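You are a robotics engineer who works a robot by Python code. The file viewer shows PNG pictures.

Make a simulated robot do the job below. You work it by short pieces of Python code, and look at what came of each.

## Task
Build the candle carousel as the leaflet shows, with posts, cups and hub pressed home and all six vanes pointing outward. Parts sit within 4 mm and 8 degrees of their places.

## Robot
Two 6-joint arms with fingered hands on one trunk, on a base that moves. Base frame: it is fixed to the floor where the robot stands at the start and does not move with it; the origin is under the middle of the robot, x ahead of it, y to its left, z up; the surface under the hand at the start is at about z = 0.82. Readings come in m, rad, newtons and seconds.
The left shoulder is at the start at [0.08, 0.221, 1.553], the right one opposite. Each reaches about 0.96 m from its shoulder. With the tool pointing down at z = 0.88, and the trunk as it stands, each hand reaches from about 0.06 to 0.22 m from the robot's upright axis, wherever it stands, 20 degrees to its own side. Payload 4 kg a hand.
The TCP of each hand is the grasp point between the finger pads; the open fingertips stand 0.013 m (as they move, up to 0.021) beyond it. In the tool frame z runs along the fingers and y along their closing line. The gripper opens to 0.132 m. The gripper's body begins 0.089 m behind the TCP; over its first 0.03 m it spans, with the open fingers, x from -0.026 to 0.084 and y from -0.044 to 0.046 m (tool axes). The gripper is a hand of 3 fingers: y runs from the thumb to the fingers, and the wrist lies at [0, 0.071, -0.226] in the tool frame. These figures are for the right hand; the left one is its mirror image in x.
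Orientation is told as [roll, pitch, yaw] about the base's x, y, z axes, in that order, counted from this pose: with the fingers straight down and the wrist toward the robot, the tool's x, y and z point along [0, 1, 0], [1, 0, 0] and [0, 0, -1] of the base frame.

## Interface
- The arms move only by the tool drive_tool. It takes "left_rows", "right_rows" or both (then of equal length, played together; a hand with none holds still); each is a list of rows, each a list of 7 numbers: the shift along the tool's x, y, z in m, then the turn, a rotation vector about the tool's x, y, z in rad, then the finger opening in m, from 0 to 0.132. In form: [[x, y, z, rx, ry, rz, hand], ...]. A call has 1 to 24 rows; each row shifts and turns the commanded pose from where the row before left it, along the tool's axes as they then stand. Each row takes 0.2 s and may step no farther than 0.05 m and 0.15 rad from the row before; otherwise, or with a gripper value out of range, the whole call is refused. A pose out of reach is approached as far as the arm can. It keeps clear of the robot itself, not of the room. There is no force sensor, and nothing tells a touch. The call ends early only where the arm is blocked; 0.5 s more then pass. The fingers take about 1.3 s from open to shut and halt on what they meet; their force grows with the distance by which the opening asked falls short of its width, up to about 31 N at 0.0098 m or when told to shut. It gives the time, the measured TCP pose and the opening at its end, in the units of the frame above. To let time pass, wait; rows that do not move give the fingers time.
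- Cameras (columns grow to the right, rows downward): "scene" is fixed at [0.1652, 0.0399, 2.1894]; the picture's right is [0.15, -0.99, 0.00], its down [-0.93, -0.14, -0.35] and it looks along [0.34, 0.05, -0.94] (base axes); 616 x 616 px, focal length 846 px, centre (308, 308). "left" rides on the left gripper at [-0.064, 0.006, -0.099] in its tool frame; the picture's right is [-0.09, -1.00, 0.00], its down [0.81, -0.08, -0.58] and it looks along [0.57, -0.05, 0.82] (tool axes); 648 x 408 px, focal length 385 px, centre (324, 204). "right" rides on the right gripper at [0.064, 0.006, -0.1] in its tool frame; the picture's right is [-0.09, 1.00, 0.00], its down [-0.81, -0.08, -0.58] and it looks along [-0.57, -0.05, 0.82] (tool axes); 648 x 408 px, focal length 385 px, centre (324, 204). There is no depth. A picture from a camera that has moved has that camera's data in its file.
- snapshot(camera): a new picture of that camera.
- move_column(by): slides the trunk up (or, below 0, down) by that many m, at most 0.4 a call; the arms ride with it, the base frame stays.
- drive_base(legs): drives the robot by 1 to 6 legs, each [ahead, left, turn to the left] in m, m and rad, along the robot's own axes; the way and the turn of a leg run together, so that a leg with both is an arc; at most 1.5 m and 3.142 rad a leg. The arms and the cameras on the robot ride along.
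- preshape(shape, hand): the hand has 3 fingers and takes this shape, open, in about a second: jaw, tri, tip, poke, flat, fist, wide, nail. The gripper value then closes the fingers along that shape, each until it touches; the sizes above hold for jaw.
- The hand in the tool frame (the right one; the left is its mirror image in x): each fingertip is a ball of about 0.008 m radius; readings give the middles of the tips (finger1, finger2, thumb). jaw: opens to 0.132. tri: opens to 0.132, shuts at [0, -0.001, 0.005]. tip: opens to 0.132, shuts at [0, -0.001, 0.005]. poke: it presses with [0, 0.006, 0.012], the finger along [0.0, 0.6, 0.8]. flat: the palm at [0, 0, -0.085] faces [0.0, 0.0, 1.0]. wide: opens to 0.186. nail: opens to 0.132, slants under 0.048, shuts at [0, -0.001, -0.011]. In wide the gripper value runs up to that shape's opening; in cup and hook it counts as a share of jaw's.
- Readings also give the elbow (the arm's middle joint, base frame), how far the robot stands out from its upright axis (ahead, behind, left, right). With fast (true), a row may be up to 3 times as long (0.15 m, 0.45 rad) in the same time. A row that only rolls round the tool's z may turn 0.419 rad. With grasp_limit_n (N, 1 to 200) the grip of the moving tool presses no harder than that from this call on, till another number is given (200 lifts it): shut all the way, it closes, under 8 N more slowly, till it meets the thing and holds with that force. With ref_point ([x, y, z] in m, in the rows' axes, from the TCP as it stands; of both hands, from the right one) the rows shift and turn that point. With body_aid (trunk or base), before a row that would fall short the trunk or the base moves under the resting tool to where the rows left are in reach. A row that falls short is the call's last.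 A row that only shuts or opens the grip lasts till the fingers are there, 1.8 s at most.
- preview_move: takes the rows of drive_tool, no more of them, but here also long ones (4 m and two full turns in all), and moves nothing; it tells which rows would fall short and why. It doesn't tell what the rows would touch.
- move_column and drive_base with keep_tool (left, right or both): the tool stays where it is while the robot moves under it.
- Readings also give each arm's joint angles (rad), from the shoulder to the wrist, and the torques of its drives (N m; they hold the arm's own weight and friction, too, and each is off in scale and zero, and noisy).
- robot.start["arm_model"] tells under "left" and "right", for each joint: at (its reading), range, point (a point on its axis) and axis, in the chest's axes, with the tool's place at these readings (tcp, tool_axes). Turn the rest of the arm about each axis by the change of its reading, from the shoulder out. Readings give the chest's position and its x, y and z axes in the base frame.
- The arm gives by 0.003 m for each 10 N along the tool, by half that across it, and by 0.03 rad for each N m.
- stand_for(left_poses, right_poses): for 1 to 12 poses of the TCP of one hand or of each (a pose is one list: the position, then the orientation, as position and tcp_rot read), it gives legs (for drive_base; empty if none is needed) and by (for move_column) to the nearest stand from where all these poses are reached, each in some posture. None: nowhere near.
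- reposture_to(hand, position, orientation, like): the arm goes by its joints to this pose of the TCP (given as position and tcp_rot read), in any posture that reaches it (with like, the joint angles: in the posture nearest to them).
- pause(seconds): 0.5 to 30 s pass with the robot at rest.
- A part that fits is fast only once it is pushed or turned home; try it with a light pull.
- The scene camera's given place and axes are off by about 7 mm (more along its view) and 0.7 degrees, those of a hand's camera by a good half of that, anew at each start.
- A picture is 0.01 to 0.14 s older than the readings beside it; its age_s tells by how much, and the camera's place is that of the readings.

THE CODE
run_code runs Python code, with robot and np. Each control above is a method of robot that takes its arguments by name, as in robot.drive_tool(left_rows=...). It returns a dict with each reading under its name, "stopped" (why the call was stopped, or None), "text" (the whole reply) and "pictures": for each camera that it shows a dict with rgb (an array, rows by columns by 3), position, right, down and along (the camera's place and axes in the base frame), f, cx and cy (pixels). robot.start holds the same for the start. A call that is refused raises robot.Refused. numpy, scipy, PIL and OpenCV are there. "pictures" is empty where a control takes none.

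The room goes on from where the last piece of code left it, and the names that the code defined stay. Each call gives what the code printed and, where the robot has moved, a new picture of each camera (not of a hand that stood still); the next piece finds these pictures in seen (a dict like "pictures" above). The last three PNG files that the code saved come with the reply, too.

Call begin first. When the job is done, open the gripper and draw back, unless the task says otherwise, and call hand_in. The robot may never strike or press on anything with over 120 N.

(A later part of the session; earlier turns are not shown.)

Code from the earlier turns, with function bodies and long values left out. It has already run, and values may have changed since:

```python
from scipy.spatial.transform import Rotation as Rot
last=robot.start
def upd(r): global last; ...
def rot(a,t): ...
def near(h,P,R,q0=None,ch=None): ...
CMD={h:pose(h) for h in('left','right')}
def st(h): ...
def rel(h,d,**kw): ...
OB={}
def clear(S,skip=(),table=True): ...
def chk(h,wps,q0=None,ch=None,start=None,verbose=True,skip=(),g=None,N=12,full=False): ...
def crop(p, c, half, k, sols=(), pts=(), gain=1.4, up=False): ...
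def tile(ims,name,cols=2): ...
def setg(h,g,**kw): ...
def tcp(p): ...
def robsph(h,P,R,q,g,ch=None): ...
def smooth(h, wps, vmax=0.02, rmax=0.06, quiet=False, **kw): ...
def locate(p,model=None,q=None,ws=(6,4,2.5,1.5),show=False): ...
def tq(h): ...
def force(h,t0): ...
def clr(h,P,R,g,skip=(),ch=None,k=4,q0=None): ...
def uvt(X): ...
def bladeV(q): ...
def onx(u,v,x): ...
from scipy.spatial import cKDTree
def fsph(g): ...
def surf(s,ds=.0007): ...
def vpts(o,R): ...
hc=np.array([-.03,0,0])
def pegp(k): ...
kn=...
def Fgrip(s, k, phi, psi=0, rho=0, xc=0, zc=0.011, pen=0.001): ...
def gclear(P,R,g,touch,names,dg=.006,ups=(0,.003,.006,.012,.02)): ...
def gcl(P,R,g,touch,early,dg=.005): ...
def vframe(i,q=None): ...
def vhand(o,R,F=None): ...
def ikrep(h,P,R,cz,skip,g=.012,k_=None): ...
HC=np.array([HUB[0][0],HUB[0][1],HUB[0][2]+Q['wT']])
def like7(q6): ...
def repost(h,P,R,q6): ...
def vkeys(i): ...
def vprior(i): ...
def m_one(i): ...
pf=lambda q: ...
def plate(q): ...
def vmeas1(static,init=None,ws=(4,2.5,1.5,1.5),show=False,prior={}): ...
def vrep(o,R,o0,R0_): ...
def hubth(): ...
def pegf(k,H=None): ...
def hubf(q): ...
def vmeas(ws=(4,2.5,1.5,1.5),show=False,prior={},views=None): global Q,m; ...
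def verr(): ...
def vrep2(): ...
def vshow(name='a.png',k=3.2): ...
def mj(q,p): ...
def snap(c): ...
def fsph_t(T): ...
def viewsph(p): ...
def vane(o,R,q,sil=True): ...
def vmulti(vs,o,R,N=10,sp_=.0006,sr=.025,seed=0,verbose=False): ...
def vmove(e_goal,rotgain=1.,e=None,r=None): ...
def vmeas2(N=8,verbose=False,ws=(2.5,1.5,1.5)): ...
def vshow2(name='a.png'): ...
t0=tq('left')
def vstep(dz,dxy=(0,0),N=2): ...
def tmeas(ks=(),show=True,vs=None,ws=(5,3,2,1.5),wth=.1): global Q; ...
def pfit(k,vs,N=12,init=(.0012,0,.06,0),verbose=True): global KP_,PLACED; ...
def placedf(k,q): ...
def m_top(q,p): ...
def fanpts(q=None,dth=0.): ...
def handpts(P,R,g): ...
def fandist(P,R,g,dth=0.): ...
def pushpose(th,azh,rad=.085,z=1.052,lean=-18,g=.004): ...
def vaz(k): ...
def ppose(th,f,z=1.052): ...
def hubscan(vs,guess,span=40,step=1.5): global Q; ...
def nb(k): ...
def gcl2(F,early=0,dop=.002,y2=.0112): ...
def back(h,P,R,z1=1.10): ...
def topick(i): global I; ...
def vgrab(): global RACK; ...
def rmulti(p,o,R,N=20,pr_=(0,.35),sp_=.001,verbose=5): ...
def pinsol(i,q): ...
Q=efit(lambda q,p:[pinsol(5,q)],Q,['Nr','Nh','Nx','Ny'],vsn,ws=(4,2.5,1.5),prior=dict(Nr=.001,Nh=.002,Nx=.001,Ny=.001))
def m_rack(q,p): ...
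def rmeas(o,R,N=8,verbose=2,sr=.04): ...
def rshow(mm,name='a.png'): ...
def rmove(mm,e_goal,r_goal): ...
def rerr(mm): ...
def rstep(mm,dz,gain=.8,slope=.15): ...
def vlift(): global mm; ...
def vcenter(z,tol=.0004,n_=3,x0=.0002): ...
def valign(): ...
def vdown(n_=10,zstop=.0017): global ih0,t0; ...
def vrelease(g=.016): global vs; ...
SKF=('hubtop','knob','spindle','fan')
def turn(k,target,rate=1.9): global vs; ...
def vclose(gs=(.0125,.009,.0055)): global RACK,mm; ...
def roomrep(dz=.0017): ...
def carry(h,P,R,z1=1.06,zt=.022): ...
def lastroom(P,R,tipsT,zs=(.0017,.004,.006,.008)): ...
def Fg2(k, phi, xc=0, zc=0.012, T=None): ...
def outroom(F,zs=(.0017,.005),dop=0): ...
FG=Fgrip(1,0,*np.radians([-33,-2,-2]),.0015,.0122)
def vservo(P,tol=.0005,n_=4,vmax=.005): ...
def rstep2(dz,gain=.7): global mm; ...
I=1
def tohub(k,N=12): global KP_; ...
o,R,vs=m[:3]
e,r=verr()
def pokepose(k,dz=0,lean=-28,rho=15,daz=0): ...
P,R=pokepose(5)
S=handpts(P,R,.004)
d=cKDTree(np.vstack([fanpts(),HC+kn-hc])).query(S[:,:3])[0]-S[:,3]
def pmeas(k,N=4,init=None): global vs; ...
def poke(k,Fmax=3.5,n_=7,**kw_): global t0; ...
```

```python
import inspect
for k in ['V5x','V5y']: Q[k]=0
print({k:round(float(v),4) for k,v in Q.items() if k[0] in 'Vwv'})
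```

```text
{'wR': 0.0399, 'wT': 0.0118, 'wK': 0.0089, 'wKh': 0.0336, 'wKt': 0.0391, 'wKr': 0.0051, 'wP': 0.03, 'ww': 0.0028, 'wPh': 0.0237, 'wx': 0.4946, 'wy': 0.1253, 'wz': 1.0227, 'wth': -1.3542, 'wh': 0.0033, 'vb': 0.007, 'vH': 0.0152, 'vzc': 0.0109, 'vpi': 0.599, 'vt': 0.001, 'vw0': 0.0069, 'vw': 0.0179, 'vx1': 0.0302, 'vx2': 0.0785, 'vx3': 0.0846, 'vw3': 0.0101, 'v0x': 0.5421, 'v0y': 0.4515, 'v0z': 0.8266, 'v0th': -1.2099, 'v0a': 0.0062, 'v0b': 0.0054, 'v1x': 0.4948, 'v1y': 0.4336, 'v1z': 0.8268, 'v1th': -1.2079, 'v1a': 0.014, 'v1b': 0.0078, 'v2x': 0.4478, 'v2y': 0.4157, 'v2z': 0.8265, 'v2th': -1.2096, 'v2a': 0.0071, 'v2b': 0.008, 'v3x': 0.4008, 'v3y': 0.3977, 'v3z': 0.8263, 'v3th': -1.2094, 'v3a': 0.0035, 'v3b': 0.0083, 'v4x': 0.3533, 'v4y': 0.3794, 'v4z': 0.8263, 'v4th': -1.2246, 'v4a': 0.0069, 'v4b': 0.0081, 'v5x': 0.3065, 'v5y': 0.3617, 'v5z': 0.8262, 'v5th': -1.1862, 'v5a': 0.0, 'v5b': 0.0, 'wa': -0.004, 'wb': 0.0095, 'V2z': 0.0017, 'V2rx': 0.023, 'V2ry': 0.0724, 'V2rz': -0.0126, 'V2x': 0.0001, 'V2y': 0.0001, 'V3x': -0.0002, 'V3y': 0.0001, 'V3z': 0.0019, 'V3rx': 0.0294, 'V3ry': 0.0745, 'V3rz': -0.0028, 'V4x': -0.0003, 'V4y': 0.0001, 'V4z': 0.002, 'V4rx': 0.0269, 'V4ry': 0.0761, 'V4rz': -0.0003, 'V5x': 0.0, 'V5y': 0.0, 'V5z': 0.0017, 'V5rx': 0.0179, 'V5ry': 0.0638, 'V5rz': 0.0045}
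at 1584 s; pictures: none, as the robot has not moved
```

```python
print(Q['wth'],np.degrees(Q['wth']),[round(vaz(k),1) for k in range(6)])
pr=snap('right');pr['dp']=vs[-1]['dp'].copy();print([ (v.get('name'),v['dp']) for v in vs])
ps=snap('scene')
tile([crop(pr,(360,150),(200,150),2.5,m_top(Q,pr))],'a.png',1)
from PIL import Image
Image.fromarray(ps['rgb']).resize((1232,1232),Image.LANCZOS).save('b.png')
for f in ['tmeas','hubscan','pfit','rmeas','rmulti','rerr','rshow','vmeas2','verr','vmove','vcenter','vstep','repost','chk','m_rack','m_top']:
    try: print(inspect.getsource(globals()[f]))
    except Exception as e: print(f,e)
```

```text
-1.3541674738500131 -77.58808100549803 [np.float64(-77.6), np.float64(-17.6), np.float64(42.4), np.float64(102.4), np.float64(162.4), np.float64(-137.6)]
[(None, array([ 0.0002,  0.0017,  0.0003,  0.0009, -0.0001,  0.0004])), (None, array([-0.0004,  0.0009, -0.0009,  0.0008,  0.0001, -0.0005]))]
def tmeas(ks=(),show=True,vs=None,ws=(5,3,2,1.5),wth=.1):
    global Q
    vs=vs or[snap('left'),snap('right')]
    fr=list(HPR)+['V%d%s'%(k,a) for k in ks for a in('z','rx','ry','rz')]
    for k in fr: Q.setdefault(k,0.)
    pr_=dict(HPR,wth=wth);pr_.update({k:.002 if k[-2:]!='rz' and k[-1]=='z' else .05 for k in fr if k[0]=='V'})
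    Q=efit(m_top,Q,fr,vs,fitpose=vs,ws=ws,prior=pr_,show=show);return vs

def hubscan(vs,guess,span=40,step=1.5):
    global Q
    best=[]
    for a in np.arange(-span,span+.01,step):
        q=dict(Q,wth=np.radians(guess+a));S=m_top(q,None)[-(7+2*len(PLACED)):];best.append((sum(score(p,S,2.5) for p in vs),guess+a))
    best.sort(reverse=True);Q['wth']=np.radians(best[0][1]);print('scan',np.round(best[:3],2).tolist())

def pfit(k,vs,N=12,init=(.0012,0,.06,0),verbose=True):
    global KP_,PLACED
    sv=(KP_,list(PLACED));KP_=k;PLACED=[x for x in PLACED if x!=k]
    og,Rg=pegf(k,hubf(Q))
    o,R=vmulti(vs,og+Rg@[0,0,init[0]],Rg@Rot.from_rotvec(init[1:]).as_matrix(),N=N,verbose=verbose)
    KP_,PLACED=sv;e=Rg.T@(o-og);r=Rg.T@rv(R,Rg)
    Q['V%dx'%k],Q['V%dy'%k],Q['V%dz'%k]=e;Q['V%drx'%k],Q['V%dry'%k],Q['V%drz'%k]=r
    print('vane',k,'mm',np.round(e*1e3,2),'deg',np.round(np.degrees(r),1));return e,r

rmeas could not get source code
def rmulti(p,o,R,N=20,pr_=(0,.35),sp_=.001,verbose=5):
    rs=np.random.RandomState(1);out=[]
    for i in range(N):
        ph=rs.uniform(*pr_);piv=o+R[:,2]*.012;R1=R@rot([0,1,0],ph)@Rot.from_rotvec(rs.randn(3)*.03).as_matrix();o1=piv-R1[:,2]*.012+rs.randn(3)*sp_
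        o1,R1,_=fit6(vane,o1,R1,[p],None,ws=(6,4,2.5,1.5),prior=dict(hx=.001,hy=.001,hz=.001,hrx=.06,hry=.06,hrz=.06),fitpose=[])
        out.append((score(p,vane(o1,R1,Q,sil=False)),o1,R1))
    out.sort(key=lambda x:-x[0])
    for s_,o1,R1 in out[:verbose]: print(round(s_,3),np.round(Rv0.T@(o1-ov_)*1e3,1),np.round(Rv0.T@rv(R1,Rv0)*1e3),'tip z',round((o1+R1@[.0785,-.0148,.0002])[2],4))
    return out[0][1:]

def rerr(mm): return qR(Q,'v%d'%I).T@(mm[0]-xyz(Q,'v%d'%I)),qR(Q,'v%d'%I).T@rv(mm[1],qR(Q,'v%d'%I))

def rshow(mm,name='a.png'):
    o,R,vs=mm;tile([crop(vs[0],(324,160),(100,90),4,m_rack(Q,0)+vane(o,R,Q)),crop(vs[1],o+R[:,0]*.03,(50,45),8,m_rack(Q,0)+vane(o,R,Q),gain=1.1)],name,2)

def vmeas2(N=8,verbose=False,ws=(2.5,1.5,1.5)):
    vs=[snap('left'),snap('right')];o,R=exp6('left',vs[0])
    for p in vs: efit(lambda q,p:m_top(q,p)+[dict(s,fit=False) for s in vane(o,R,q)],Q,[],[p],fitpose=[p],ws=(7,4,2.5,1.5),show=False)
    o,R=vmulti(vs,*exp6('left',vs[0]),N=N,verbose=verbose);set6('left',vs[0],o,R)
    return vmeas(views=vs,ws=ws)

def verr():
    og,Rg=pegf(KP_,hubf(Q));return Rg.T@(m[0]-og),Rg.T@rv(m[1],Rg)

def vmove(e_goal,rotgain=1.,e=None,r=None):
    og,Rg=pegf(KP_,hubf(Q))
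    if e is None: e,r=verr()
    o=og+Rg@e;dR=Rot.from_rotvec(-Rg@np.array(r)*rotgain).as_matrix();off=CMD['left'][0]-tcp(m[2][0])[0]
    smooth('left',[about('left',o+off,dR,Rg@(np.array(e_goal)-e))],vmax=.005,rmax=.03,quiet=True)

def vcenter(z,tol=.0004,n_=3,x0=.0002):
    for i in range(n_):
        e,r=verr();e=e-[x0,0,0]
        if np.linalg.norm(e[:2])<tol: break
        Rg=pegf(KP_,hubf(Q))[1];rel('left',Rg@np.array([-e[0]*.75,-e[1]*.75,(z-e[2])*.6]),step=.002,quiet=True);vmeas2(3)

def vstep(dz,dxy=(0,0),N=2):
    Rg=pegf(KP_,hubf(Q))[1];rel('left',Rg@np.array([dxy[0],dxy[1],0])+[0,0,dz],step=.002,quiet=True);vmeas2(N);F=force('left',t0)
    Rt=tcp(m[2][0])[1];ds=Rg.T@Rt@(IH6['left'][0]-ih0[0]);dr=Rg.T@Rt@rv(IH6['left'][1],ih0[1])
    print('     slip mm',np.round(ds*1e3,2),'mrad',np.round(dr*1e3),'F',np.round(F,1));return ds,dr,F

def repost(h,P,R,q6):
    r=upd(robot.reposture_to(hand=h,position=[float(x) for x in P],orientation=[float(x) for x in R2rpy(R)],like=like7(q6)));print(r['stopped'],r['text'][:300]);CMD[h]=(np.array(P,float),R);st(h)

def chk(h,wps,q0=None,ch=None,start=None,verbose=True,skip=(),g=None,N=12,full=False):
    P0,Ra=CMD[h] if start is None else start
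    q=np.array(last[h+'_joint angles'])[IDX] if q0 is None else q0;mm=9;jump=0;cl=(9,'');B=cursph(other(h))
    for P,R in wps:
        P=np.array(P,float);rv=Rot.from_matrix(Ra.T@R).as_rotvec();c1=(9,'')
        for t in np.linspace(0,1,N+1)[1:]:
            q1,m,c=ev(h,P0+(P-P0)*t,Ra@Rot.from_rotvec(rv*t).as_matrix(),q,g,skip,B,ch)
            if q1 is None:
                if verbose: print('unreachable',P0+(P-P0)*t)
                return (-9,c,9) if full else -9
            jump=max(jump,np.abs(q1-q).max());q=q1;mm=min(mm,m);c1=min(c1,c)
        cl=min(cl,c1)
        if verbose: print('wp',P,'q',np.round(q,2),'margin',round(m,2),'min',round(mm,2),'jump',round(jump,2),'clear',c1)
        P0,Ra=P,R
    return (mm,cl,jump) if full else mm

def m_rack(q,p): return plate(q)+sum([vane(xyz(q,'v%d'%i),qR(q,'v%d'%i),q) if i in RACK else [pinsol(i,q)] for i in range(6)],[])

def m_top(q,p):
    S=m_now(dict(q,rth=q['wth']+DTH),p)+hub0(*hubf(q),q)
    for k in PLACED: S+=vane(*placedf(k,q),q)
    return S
at 1584 s; pictures: a.png, b.png
```

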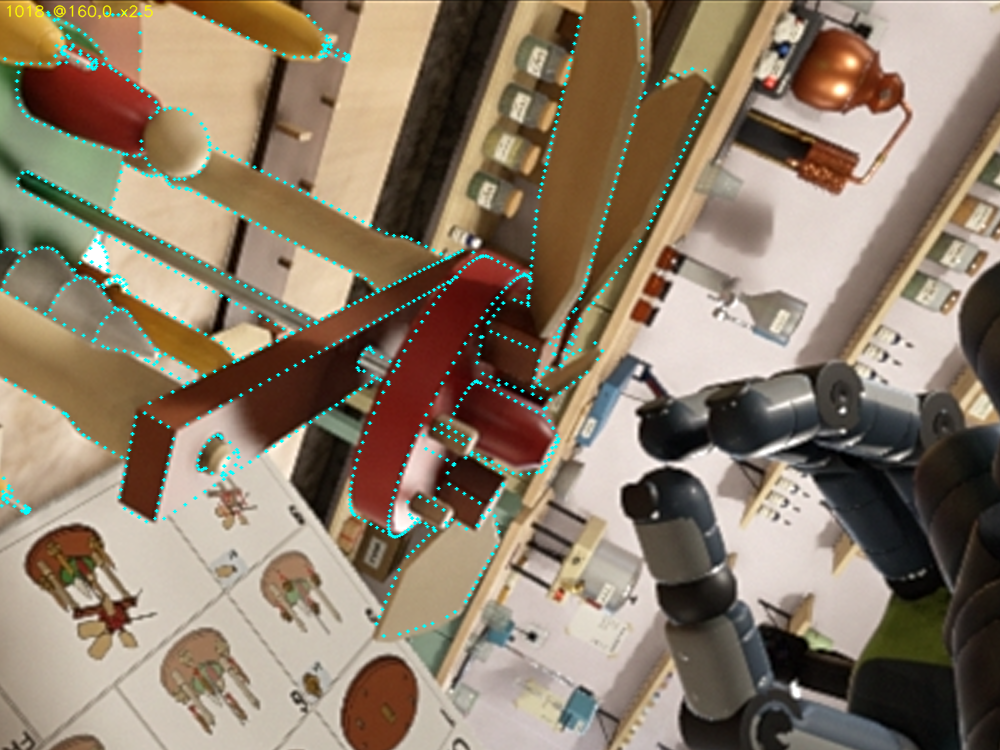

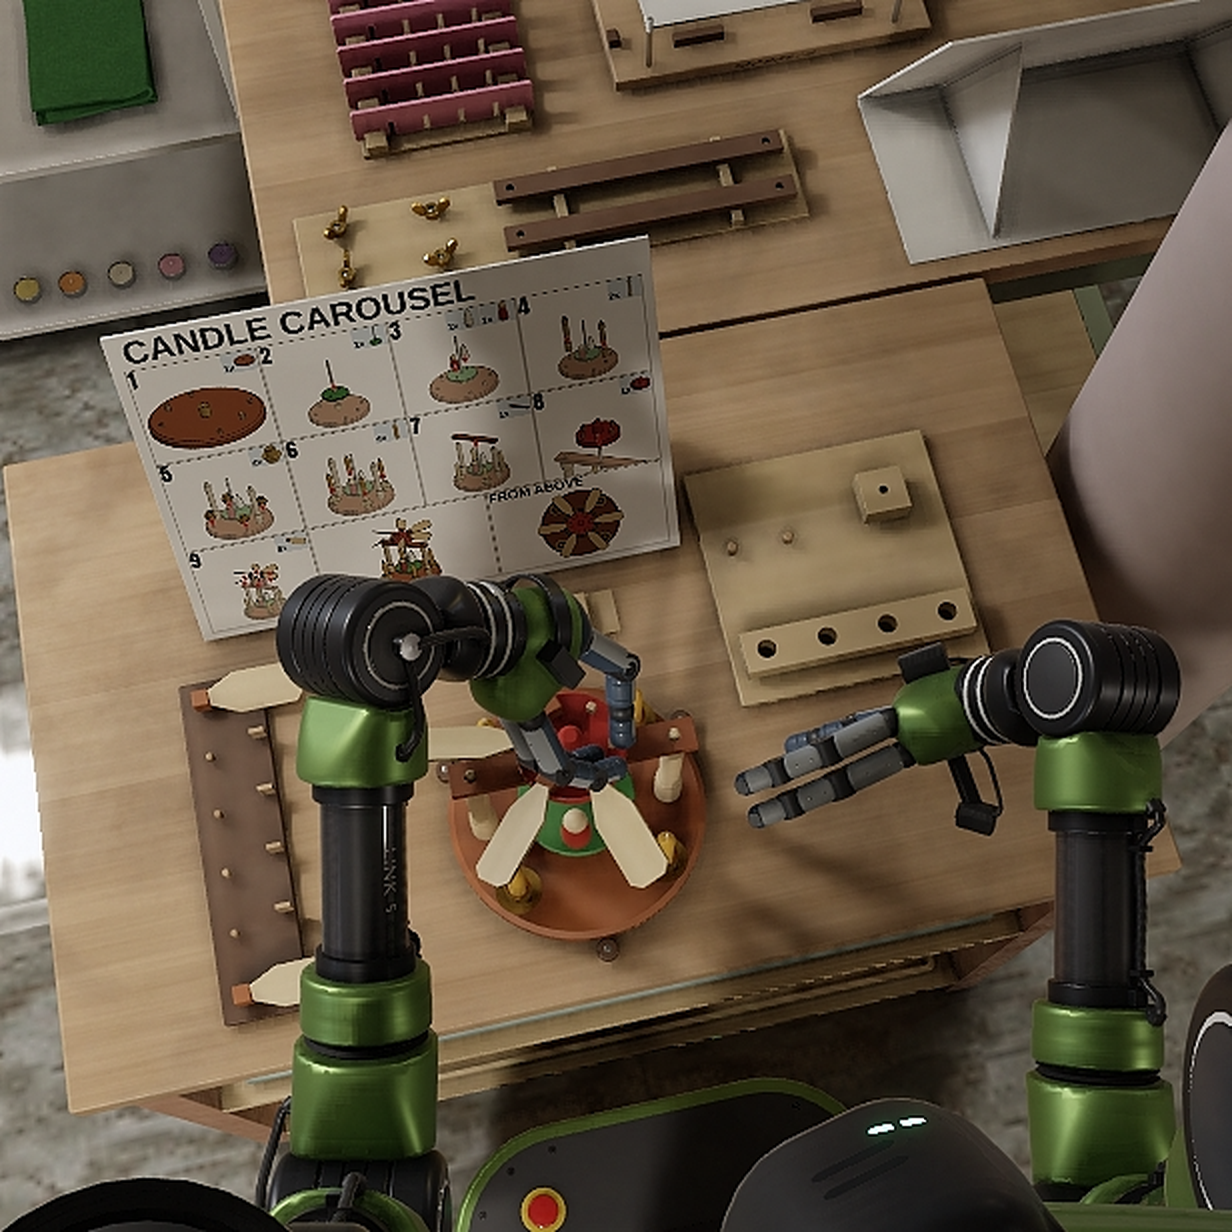

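```python
a0=vaz(5);P,R=ppose(a0+24,np.clip((-103-(a0+24))/77,0,1));P0,R0_=CMD['left']
print([round(fandist(P0+(P+[0,0,.035]-P0)*t,R0_@Rot.from_rotvec(Rot.from_matrix(R0_.T@R).as_rotvec()*t).as_matrix(),.004)[0],4) for t in np.linspace(0,1,6)])
turn(5,-195)
```

```text
[np.float64(0.0272), np.float64(0.0268), np.float64(0.0246), np.float64(0.0234), np.float64(0.026), np.float64(0.0299)]
(0.20694488127674449, (0.019, 'other'), np.float64(0.033095226997352345)) [np.float64(0.0299), np.float64(0.0079)]
(0.16121045617695207, (0.019, 'other'), np.float64(0.012887192885363552))
scan [[0.51, -135.0], [0.45, -136.5], [0.44, -133.5]]
hub th -134.48853701744318 vane az 165.51146298255685
at 1599 s; pictures: scene, left, a.png
```

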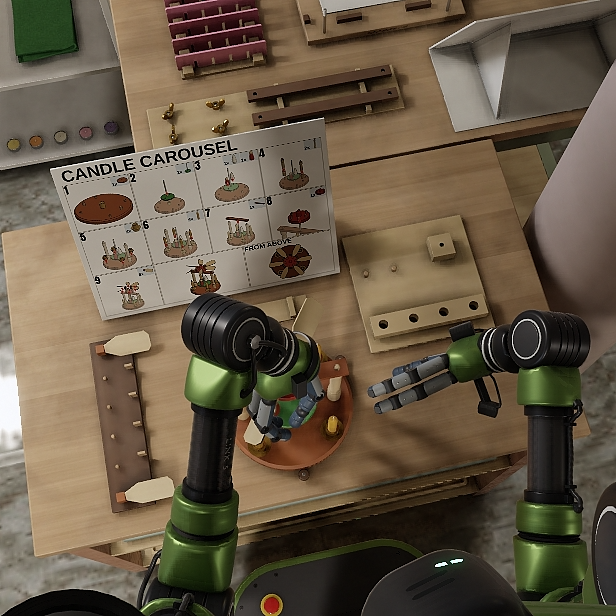

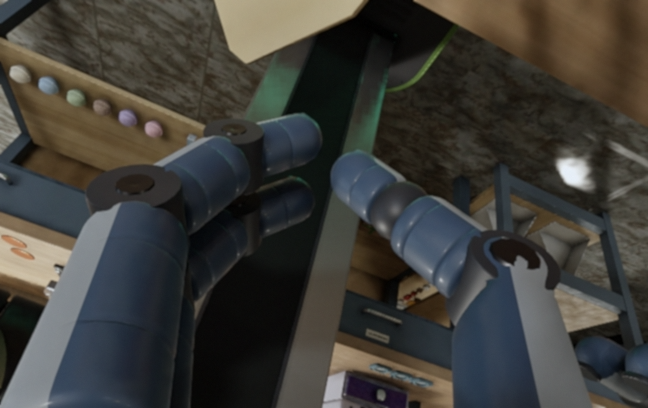

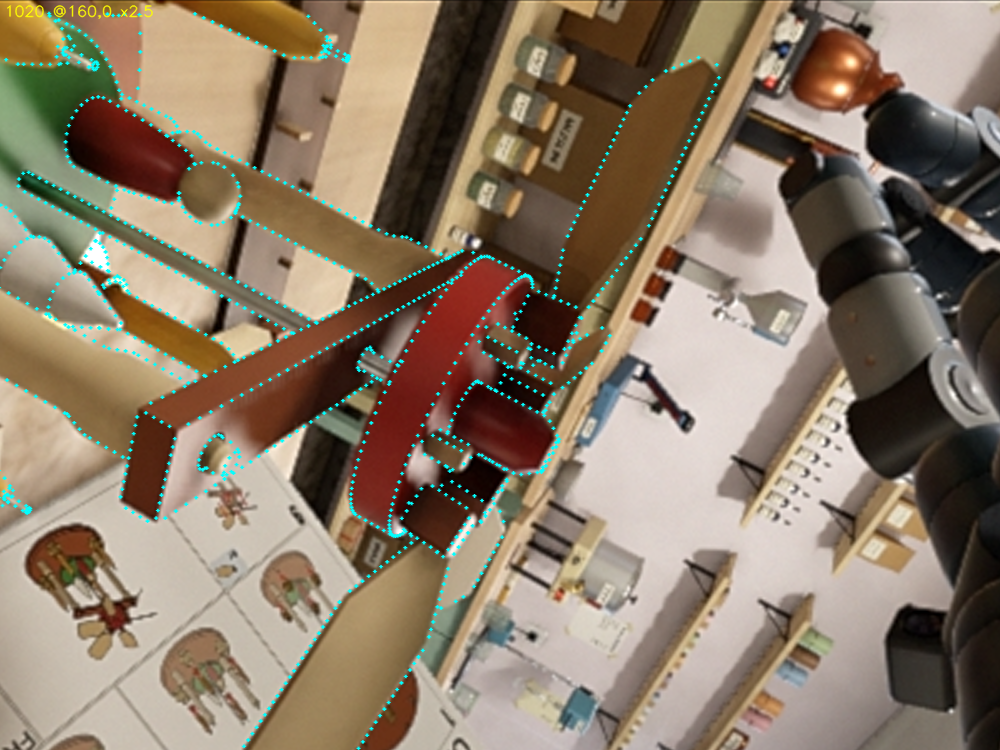

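```python
P,R=vhand(*vframe(0));W=back('left',P+[0,0,.05],R);print(chk('left',W,verbose=False,full=True,N=3))
print(chk('left',[(P,R)],start=W[-1],q0=near('left',*W[-1],near('left',*W[-5])[0])[0],verbose=True,full=True,skip=('vane0','rack','table'),g=.016))
print(list(OB.keys()))
print([round(fandist(P_,R_,.016)[0],3) for P_,R_ in W])
```

```text
(0.06705111946801479, (0.025, 'fan'), np.float64(0.1834579046677296))
wp [0.5458 0.4489 0.8456] q [ 0.38  0.53  0.59 -2.53  0.76 -0.17] margin 0.33 min 0.23 jump 0.04 clear (0.01, 'table')
(0.2309733619225649, (0.01, 'table'), np.float64(0.04011677766925459))
['pillar', 'base', 'bearing', 'disc', 'vane0', 'peg90', 'peg-90', 'spindle', 'rotor', 'tree', 'man', 'postR', 'postRpin', 'postL', 'postLpin', 'cup135', 'cupf135', 'wedge0', 'wedge1', 'wedge2', 'wedge3', 'wedge4', 'wedge5', 'wedge6', 'wedge7', 'wedge8', 'wedge9', 'cup-135', 'cupf-135', 'cup45', 'cupf45', 'cup-45', 'cupf-45', 'cand-45', 'cand45', 'cand135', 'cand-135', 'stand', 'beam0', 'beam1', 'beam2', 'beam3', 'beam4', 'beam5', 'beam6', 'beam7', 'beam8', 'beam9', 'beam10', 'hubtop', 'knob', 'fan', 'vane5']
[np.float64(0.032), np.float64(0.029), np.float64(0.036), np.float64(0.029), np.float64(0.032), np.float64(0.044), np.float64(0.057), np.float64(0.075), np.float64(0.091), np.float64(0.11), np.float64(0.135), np.float64(0.164), np.float64(0.192), np.float64(0.213)]
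at 1599 s; pictures: none, as the robot has not moved
```

```python
q0=near('left',*W[-1],near('left',*W[-5])[0])[0]
print(clr('left',P,R,.016,k=10,q0=q0))
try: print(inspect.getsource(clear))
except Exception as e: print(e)
S=robsph('left',P,R,near('left',P,R,q0)[0],.016,None);print(clear(S,()).keys())
U=np.array([uvt(s[:3]) for s in S]);i=np.argsort(-(U[:,0]+S[:,3]))[:8];print(np.round(np.c_[U[i],S[i,3]],3))
```

```text
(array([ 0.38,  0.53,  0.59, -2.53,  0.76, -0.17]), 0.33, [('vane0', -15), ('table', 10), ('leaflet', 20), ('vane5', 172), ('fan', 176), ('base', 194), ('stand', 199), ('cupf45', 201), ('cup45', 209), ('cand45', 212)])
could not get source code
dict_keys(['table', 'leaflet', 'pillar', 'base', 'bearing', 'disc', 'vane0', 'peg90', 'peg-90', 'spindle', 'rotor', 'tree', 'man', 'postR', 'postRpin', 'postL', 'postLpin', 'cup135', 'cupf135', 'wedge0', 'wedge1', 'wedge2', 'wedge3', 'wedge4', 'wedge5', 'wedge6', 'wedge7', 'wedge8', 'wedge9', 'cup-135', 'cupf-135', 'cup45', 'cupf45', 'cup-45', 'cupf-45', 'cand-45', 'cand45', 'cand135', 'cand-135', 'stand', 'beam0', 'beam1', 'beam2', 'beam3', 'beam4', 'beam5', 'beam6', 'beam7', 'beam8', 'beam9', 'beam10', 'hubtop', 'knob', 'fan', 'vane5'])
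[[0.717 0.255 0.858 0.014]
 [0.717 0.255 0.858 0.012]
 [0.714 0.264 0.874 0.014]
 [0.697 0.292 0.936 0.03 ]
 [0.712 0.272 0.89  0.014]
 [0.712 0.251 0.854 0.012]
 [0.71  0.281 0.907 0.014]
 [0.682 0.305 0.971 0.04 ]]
at 1599 s; pictures: none, as the robot has not moved
```

```python
p=topick(0)
tile([crop(p,(324,160),(130,110),3.5,m_rack(Q,0))],'a.png',1)
```

```text
(0.06705111946801479, (0.025, 'fan'), np.float64(0.1834579046677296))
left t 1608.8 P [0.5469 0.4505 0.8908] err mm [ 1.1  1.6 -4.8] mrad [-7.  7. -8.] open 0.0154 q [ 0.39  0.42  0.93 -2.63  0.97 -0.02] cz 1.5414
to go [  1.9  -2.1 -20.2]
to go [-0.1  2.  -0.5]
to go [ -0.1   2.  -13.5]
to go [-0.7  0.6 -0.3]
to go [ -0.7   0.6 -12.3]
to go [ 0.4 -1.1 -1.4]
to go [ 0.3 -1.1 -0.8]
to go [ 0.4 -0.4 -1.6]
rot err [-0.0026  0.0019 -0.0066]
at 1614 s; pictures: scene, left, a.png
```

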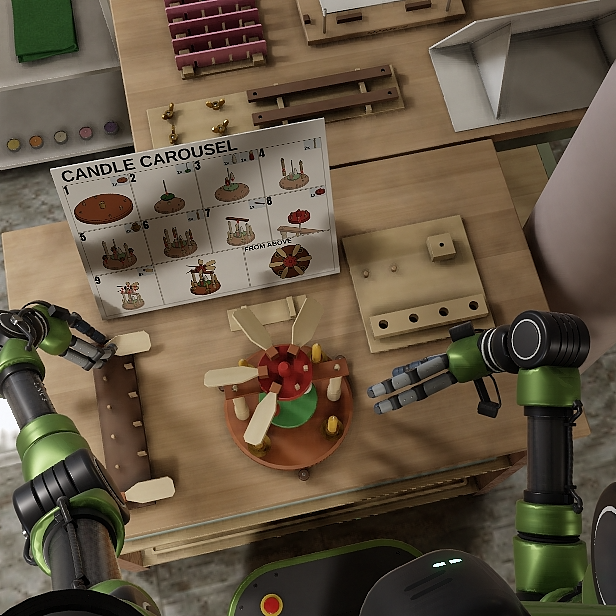

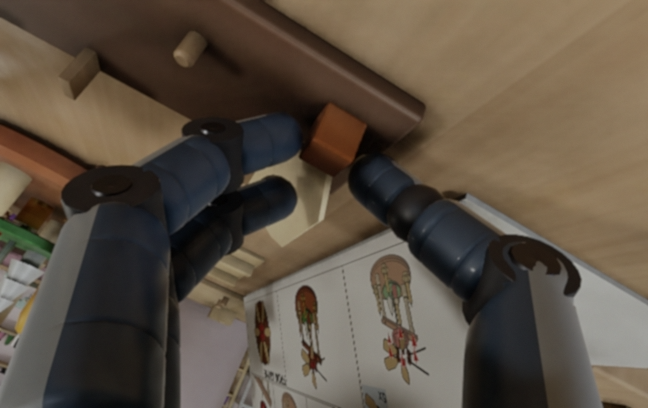

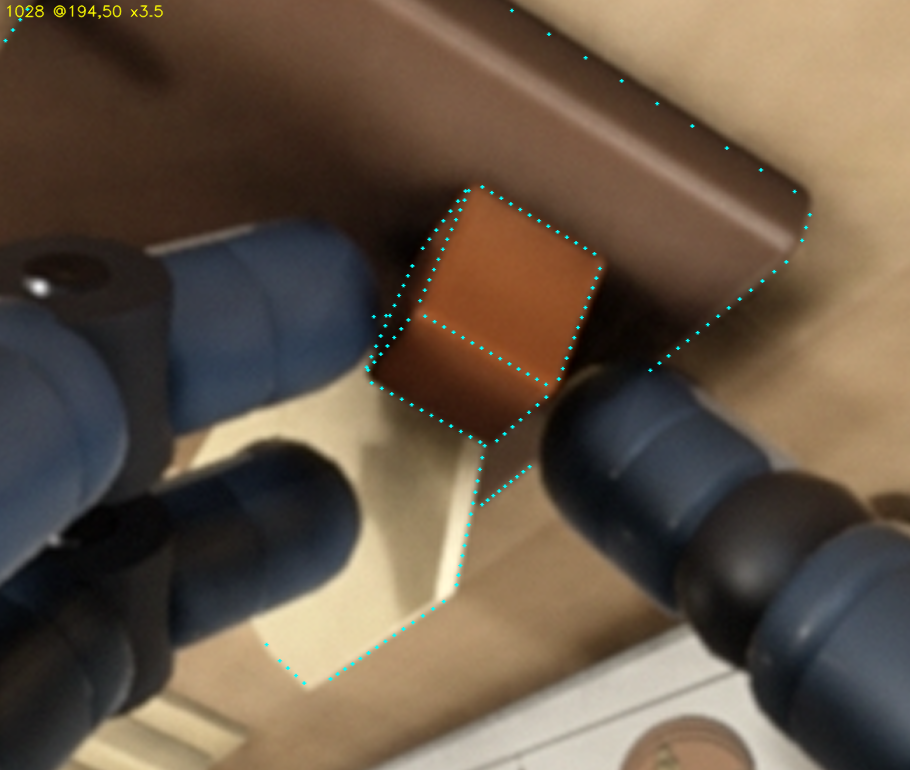

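```python
P,R=vhand(*vframe(I));p=vservo(P,.0004,3);print(last['left_fingertips'])
```

```text
to go [ 0.4 -0.4 -1.6]
to go [ 0.5 -0.4 -1.6]
to go [ 0.3 -0.6 -1.1]
[[-0.0118, 0.0164, 0.0047], [0.0118, 0.0166, 0.005], [0.0005, -0.0155, 0.0035]]
at 1615 s; pictures: scene
```

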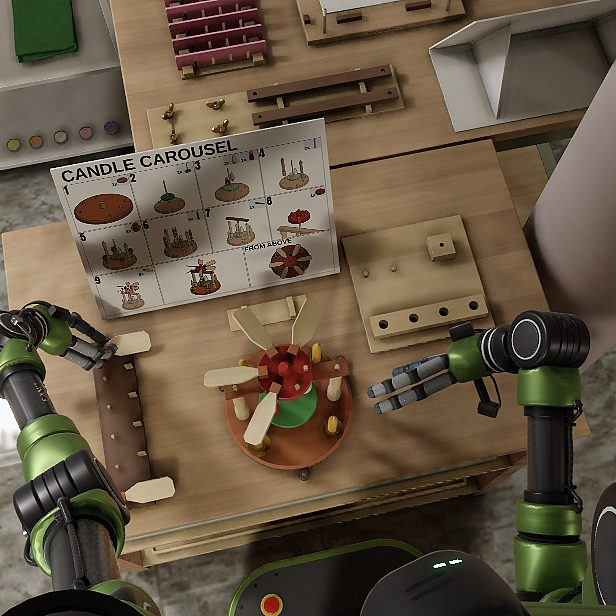

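```python
t0=tq('left');st('left')
rel('left',vframe(I)[1]@np.array([.0001,-.0003,-.0006]),step=.002,quiet=True);upd(robot.pause(seconds=.5))
p=locate(snap('left'),m_rack,ws=(8,5,3,2,1.5));print(np.round(vframe(I)[1].T@(P-tcp(p)[0])*1e3,2),force('left',t0));st('left')
```

```text
left t 1615.0 P [0.5466 0.4471 0.8481] err mm [1.8 1.1 1.3] mrad [-1. -0. -6.] open 0.0162 q [ 0.38  0.49  0.67 -2.55  0.8  -0.15] cz 1.5398
[ 0.16 -0.53 -0.99] [-1.0869  0.172   0.1019]
left t 1615.8 P [0.5453 0.4472 0.847 ] err mm [0.7 1.4 0.8] mrad [-1. -1. -6.] open 0.0166 q [ 0.38  0.49  0.67 -2.55  0.8  -0.15] cz 1.5398
at 1616 s; pictures: scene
```

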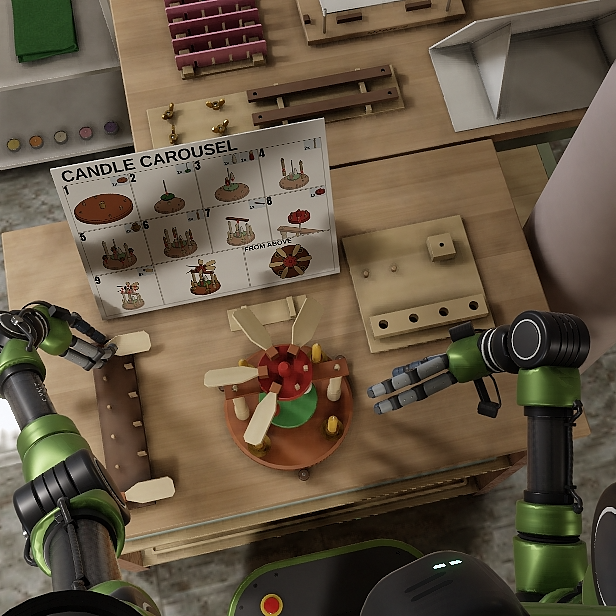

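```python
rel('left',vframe(I)[1]@np.array([.0001,-.0004,-.0007]),step=.002,quiet=True);upd(robot.pause(seconds=.5))
p=locate(snap('left'),m_rack,ws=(8,5,3,2,1.5));print(np.round(vframe(I)[1].T@(P-tcp(p)[0])*1e3,2),force('left',t0));st('left')
```

```text
[ 0.45 -1.31 -0.61] [-1.0977  1.8175 -1.5231]
left t 1616.9 P [0.5459 0.4477 0.8466] err mm [1.7 2.1 1.1] mrad [ 0. -3. -8.] open 0.0159 q [ 0.38  0.5   0.65 -2.54  0.79 -0.16] cz 1.5413
at 1617 s; pictures: scene
```

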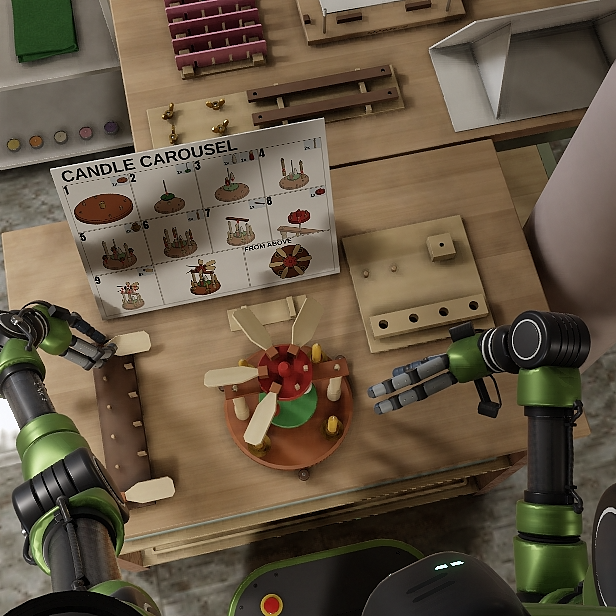

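```python
rel('left',vframe(I)[1]@np.array([.0003,-.0009,-.0001]),step=.002,quiet=True);upd(robot.pause(seconds=.5))
p=locate(snap('left'),m_rack,ws=(8,5,3,2,1.5));print(np.round(vframe(I)[1].T@(P-tcp(p)[0])*1e3,2),force('left',t0));st('left')
tile([crop(p,(324,160),(130,110),3.5,m_rack(Q,0))],'a.png',1)
```

```text
[-0.    0.27 -1.32] [-0.0761  1.3479 -3.841 ]
left t 1618.2 P [0.5457 0.4475 0.8475] err mm [2.2 2.5 2.1] mrad [ 2. -5. -8.] open 0.017 q [ 0.39  0.49  0.67 -2.55  0.8  -0.16] cz 1.5413
at 1618 s; pictures: scene, a.png
```

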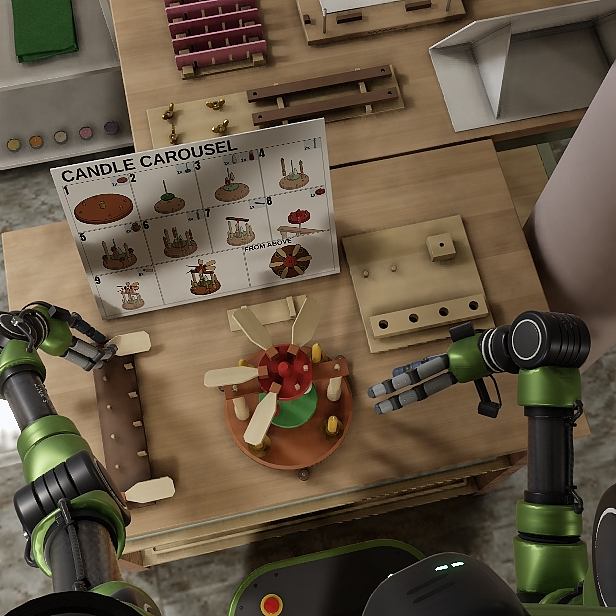

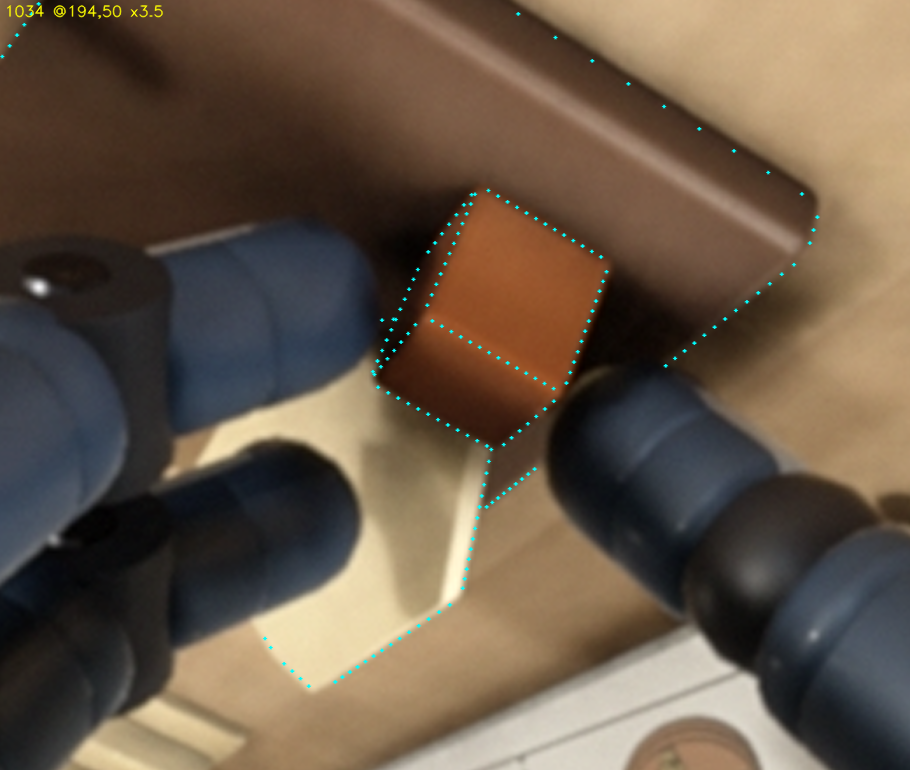

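```python
def tipsv(p,o,Rv):
    P_,R_=tcp(p)[:2];T=np.array(last['left_fingertips']);return np.round((P_+T@R_.T-o)@Rv*1e3,1)
print(last['left_fingertips']);print(tipsv(p,*vframe(I)))
print('nominal',np.round((P+np.array(last['left_fingertips'])@R.T-vframe(I)[0])@vframe(I)[1]*1e3,1))
print(FG)
ps=snap('scene')
tile([crop(ps,(100,335),(70,55),7,[]),crop(p,(400,220),(180,150),2.6,[])],'a.png',2)
```

```text
[[-0.0118, 0.0164, 0.0047], [0.0118, 0.0166, 0.005], [0.0002, -0.017, 0.004]]
[[  2.2 -17.8  15.5]
 [ 20.8  -8.3  26.4]
 [  0.8  17.5  12.3]]
nominal [[  2.3 -17.6  14.2]
 [ 20.9  -7.9  25. ]
 [  0.7  17.7  10.9]]
(array([0.0038, 0.0025, 0.019 ]), array([[ 0.7786,  0.3152,  0.5425],
       [ 0.4176, -0.9057, -0.0732],
       [ 0.4683,  0.2836, -0.8368]]), np.float64(0.00803600756582603))
at 1618 s; pictures: a.png
```

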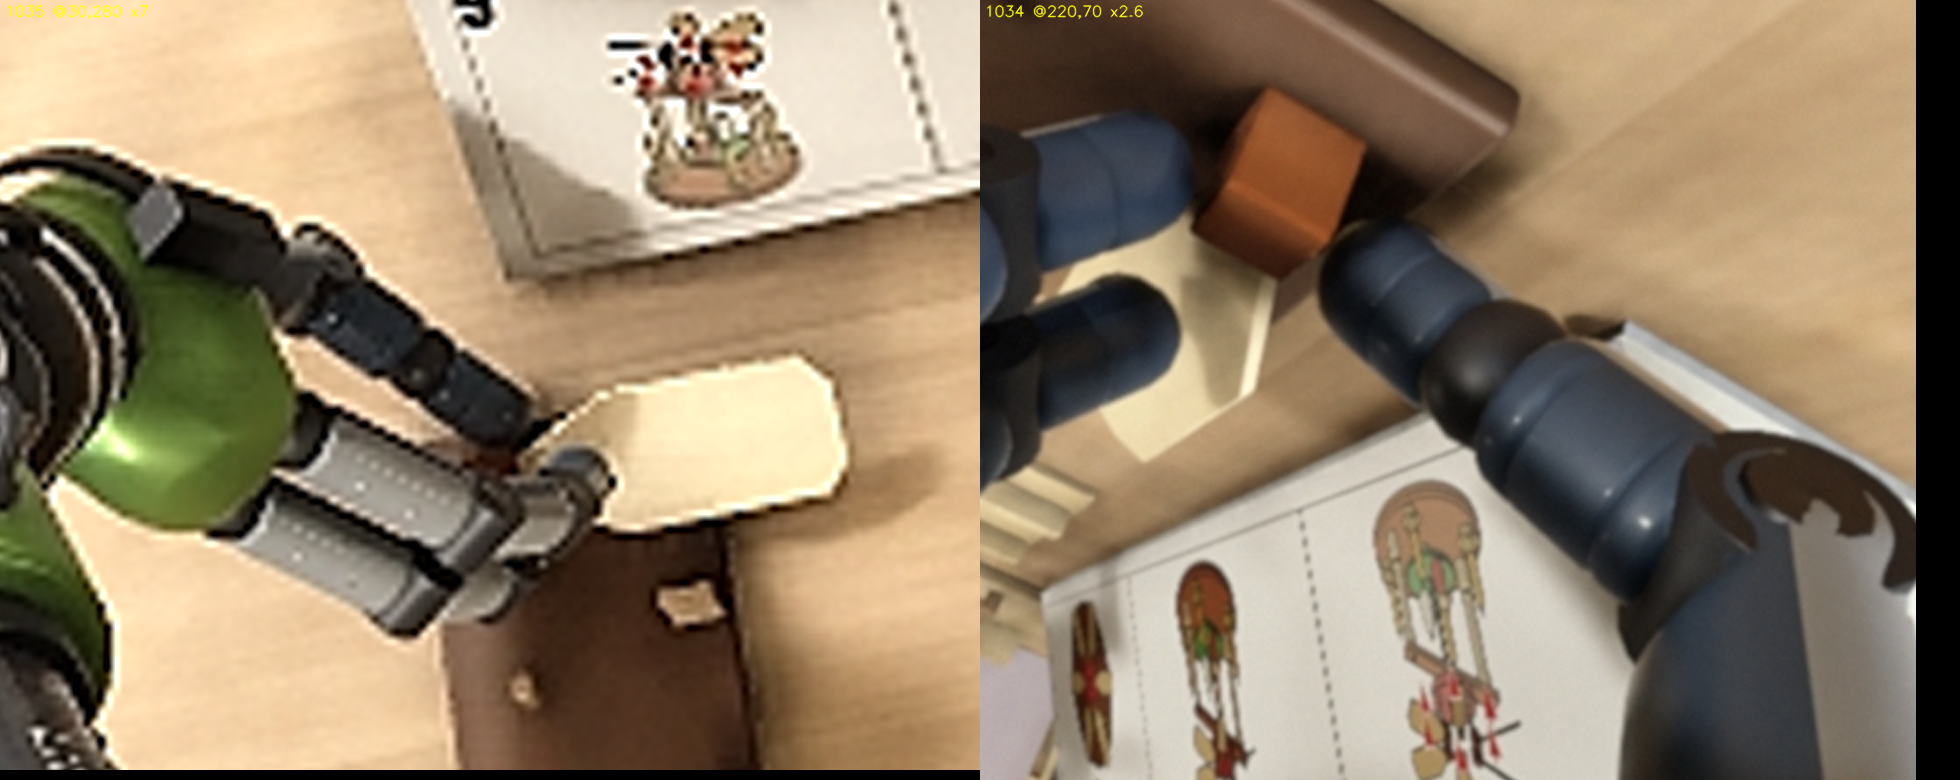

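```python
rel('left',[0,0,.002],step=.002,quiet=True);upd(robot.pause(seconds=.6))
p2=locate(snap('left'),m_rack,ws=(8,5,3,2,1.5));print(np.round(vframe(I)[1].T@(P-tcp(p2)[0])*1e3,2),force('left',t0));st('left');print(last['left_fingertips']);print(tipsv(p2,*vframe(I)))
tile([crop(x,(335,160),(60,50),8,[]) for x in (p,p2)],'a.png',2)
```

```text
[ 0.02  1.04 -2.24] [ 0.7359 -0.3294 -0.7543]
left t 1619.6 P [0.5449 0.4469 0.8484] err mm [1.4 1.9 1. ] mrad [ 2. -0. -6.] open 0.0156 q [ 0.38  0.48  0.69 -2.56  0.81 -0.14] cz 1.541
[[-0.0118, 0.0164, 0.0047], [0.0118, 0.0166, 0.005], [-0.0001, -0.0181, 0.0049]]
[[  2.2 -18.6  16.4]
 [ 20.8  -9.1  27.3]
 [  0.7  17.5  12. ]]
at 1620 s; pictures: scene, a.png
```

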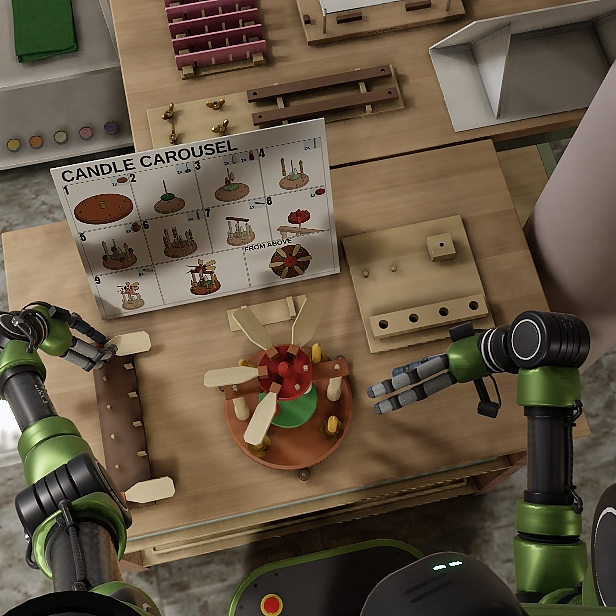

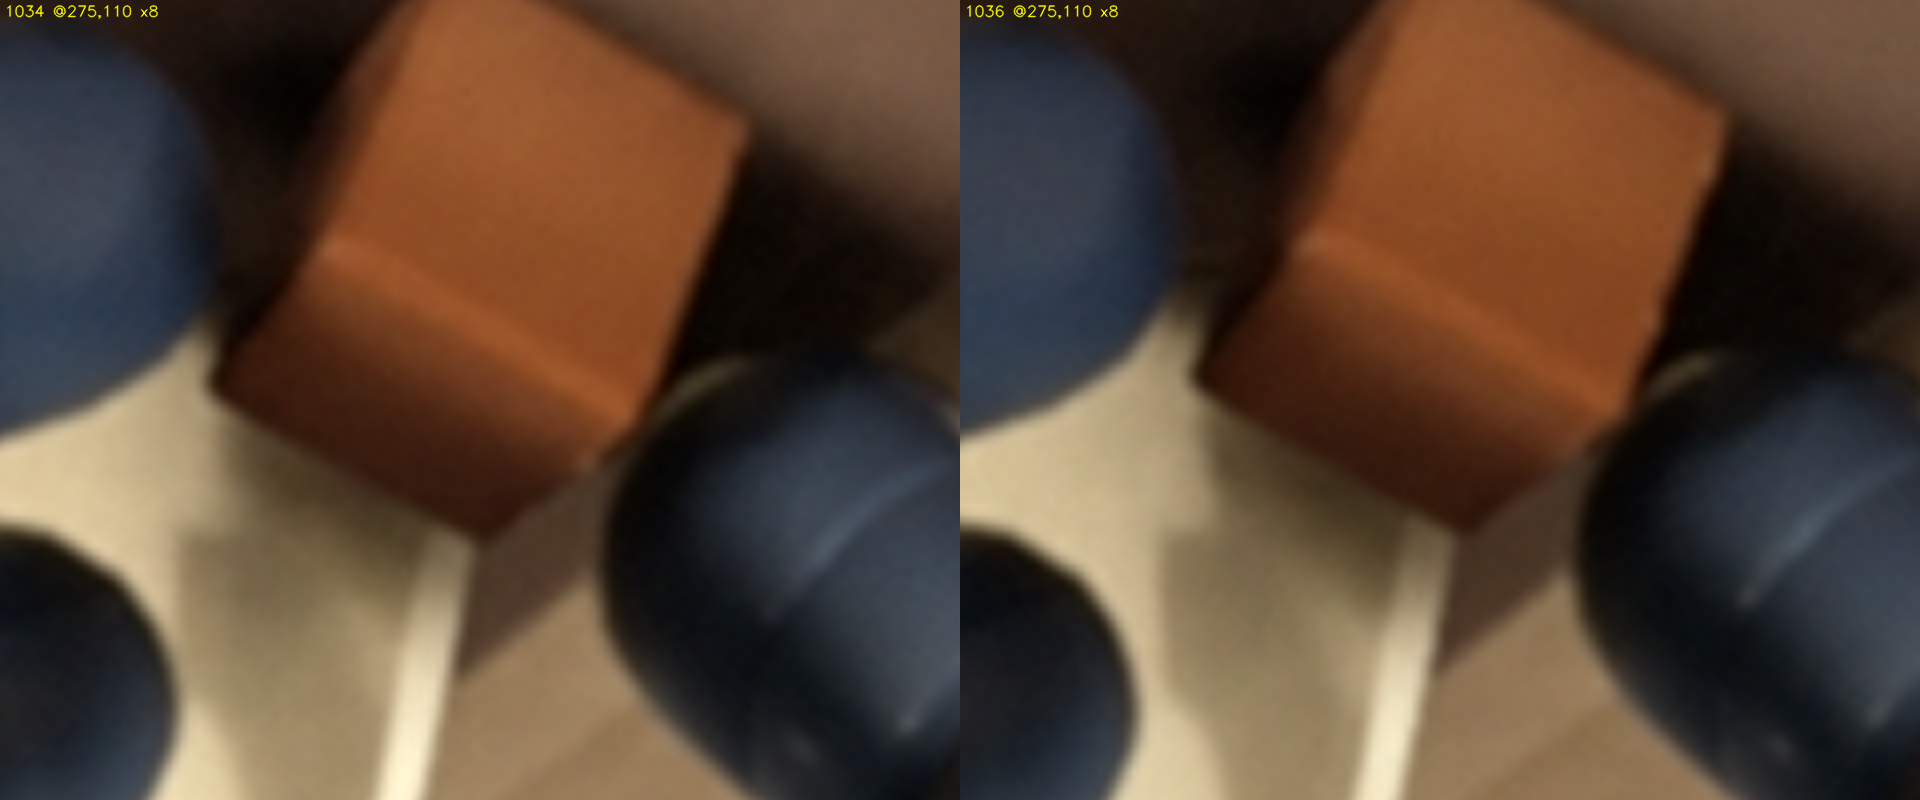

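```python
def vchk():
    p=locate(snap('left'),m_rack,ws=(8,5,3,2,1.5));d=vframe(I)[1].T@(P-tcp(p)[0]);print('to go',np.round(d*1e3,2),'F',np.round(force('left',t0),1),'thumb',last['left_fingertips'][2],tipsv(p,*vframe(I))[2]);return p,d
rel('left',vframe(I)[1]@np.array([0,.0008,.003]),step=.002,quiet=True);upd(robot.pause(seconds=.6));p,d=vchk()
for i in range(2):
    rel('left',vframe(I)[1]@np.array([d[0]*.7,d[1]*.7,(d[2]+.0011)*(.6,.8)[i]]),step=.002,quiet=True);upd(robot.pause(seconds=.6));p,d=vchk()
st('left')
```

```text
to go [-0.22  1.08 -2.38] F [ 0.8 -0.4  6.1] thumb [0.0006, -0.0179, 0.0045] [ 1.3 17.6 12.8]
to go [-0.57  0.62 -1.92] F [0.6 0.6 6.5] thumb [-0.0011, -0.0163, 0.0033] [ 0.2 16.  13. ]
to go [-0.63  0.48 -1.46] F [-0.8  2.   6.9] thumb [-0.0011, -0.0163, 0.0033] [ 0.3 16.1 12.5]
left t 1623.8 P [0.5446 0.4466 0.8479] err mm [-0.6  0.4 -1. ] mrad [-3.  3. -8.] open 0.0167 q [ 0.38  0.48  0.68 -2.56  0.81 -0.14] cz 1.5413
at 1624 s; pictures: scene
```

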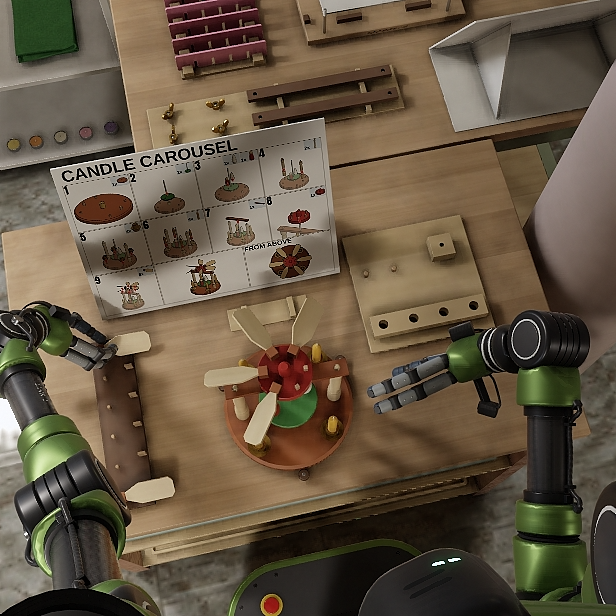

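```python
for i in range(3):
    if d[2]>-.0009: break
    rel('left',vframe(I)[1]@np.array([d[0]*.6,d[1]*.6,-.0009]),step=.002,quiet=True);upd(robot.pause(seconds=.6));p,d=vchk()
st('left');tile([crop(p,(324,160),(130,110),3.5,m_rack(Q,0))],'a.png',1)
```

```text
to go [-0.31 -0.32 -1.2 ] F [-1.3  1.5  4. ] thumb [0.0001, -0.0155, 0.004] [ 1.5 16.6 12.5]
to go [-0.33 -0.7  -0.79] F [-0.5  3.   2.1] thumb [0.0001, -0.0155, 0.004] [ 1.6 17.  12.1]
left t 1626.2 P [0.5469 0.4484 0.8467] err mm [ 1.9  1.6 -0.4] mrad [-2.  1. -8.] open 0.0159 q [ 0.38  0.5   0.66 -2.55  0.8  -0.16] cz 1.5401
at 1626 s; pictures: scene, a.png
```

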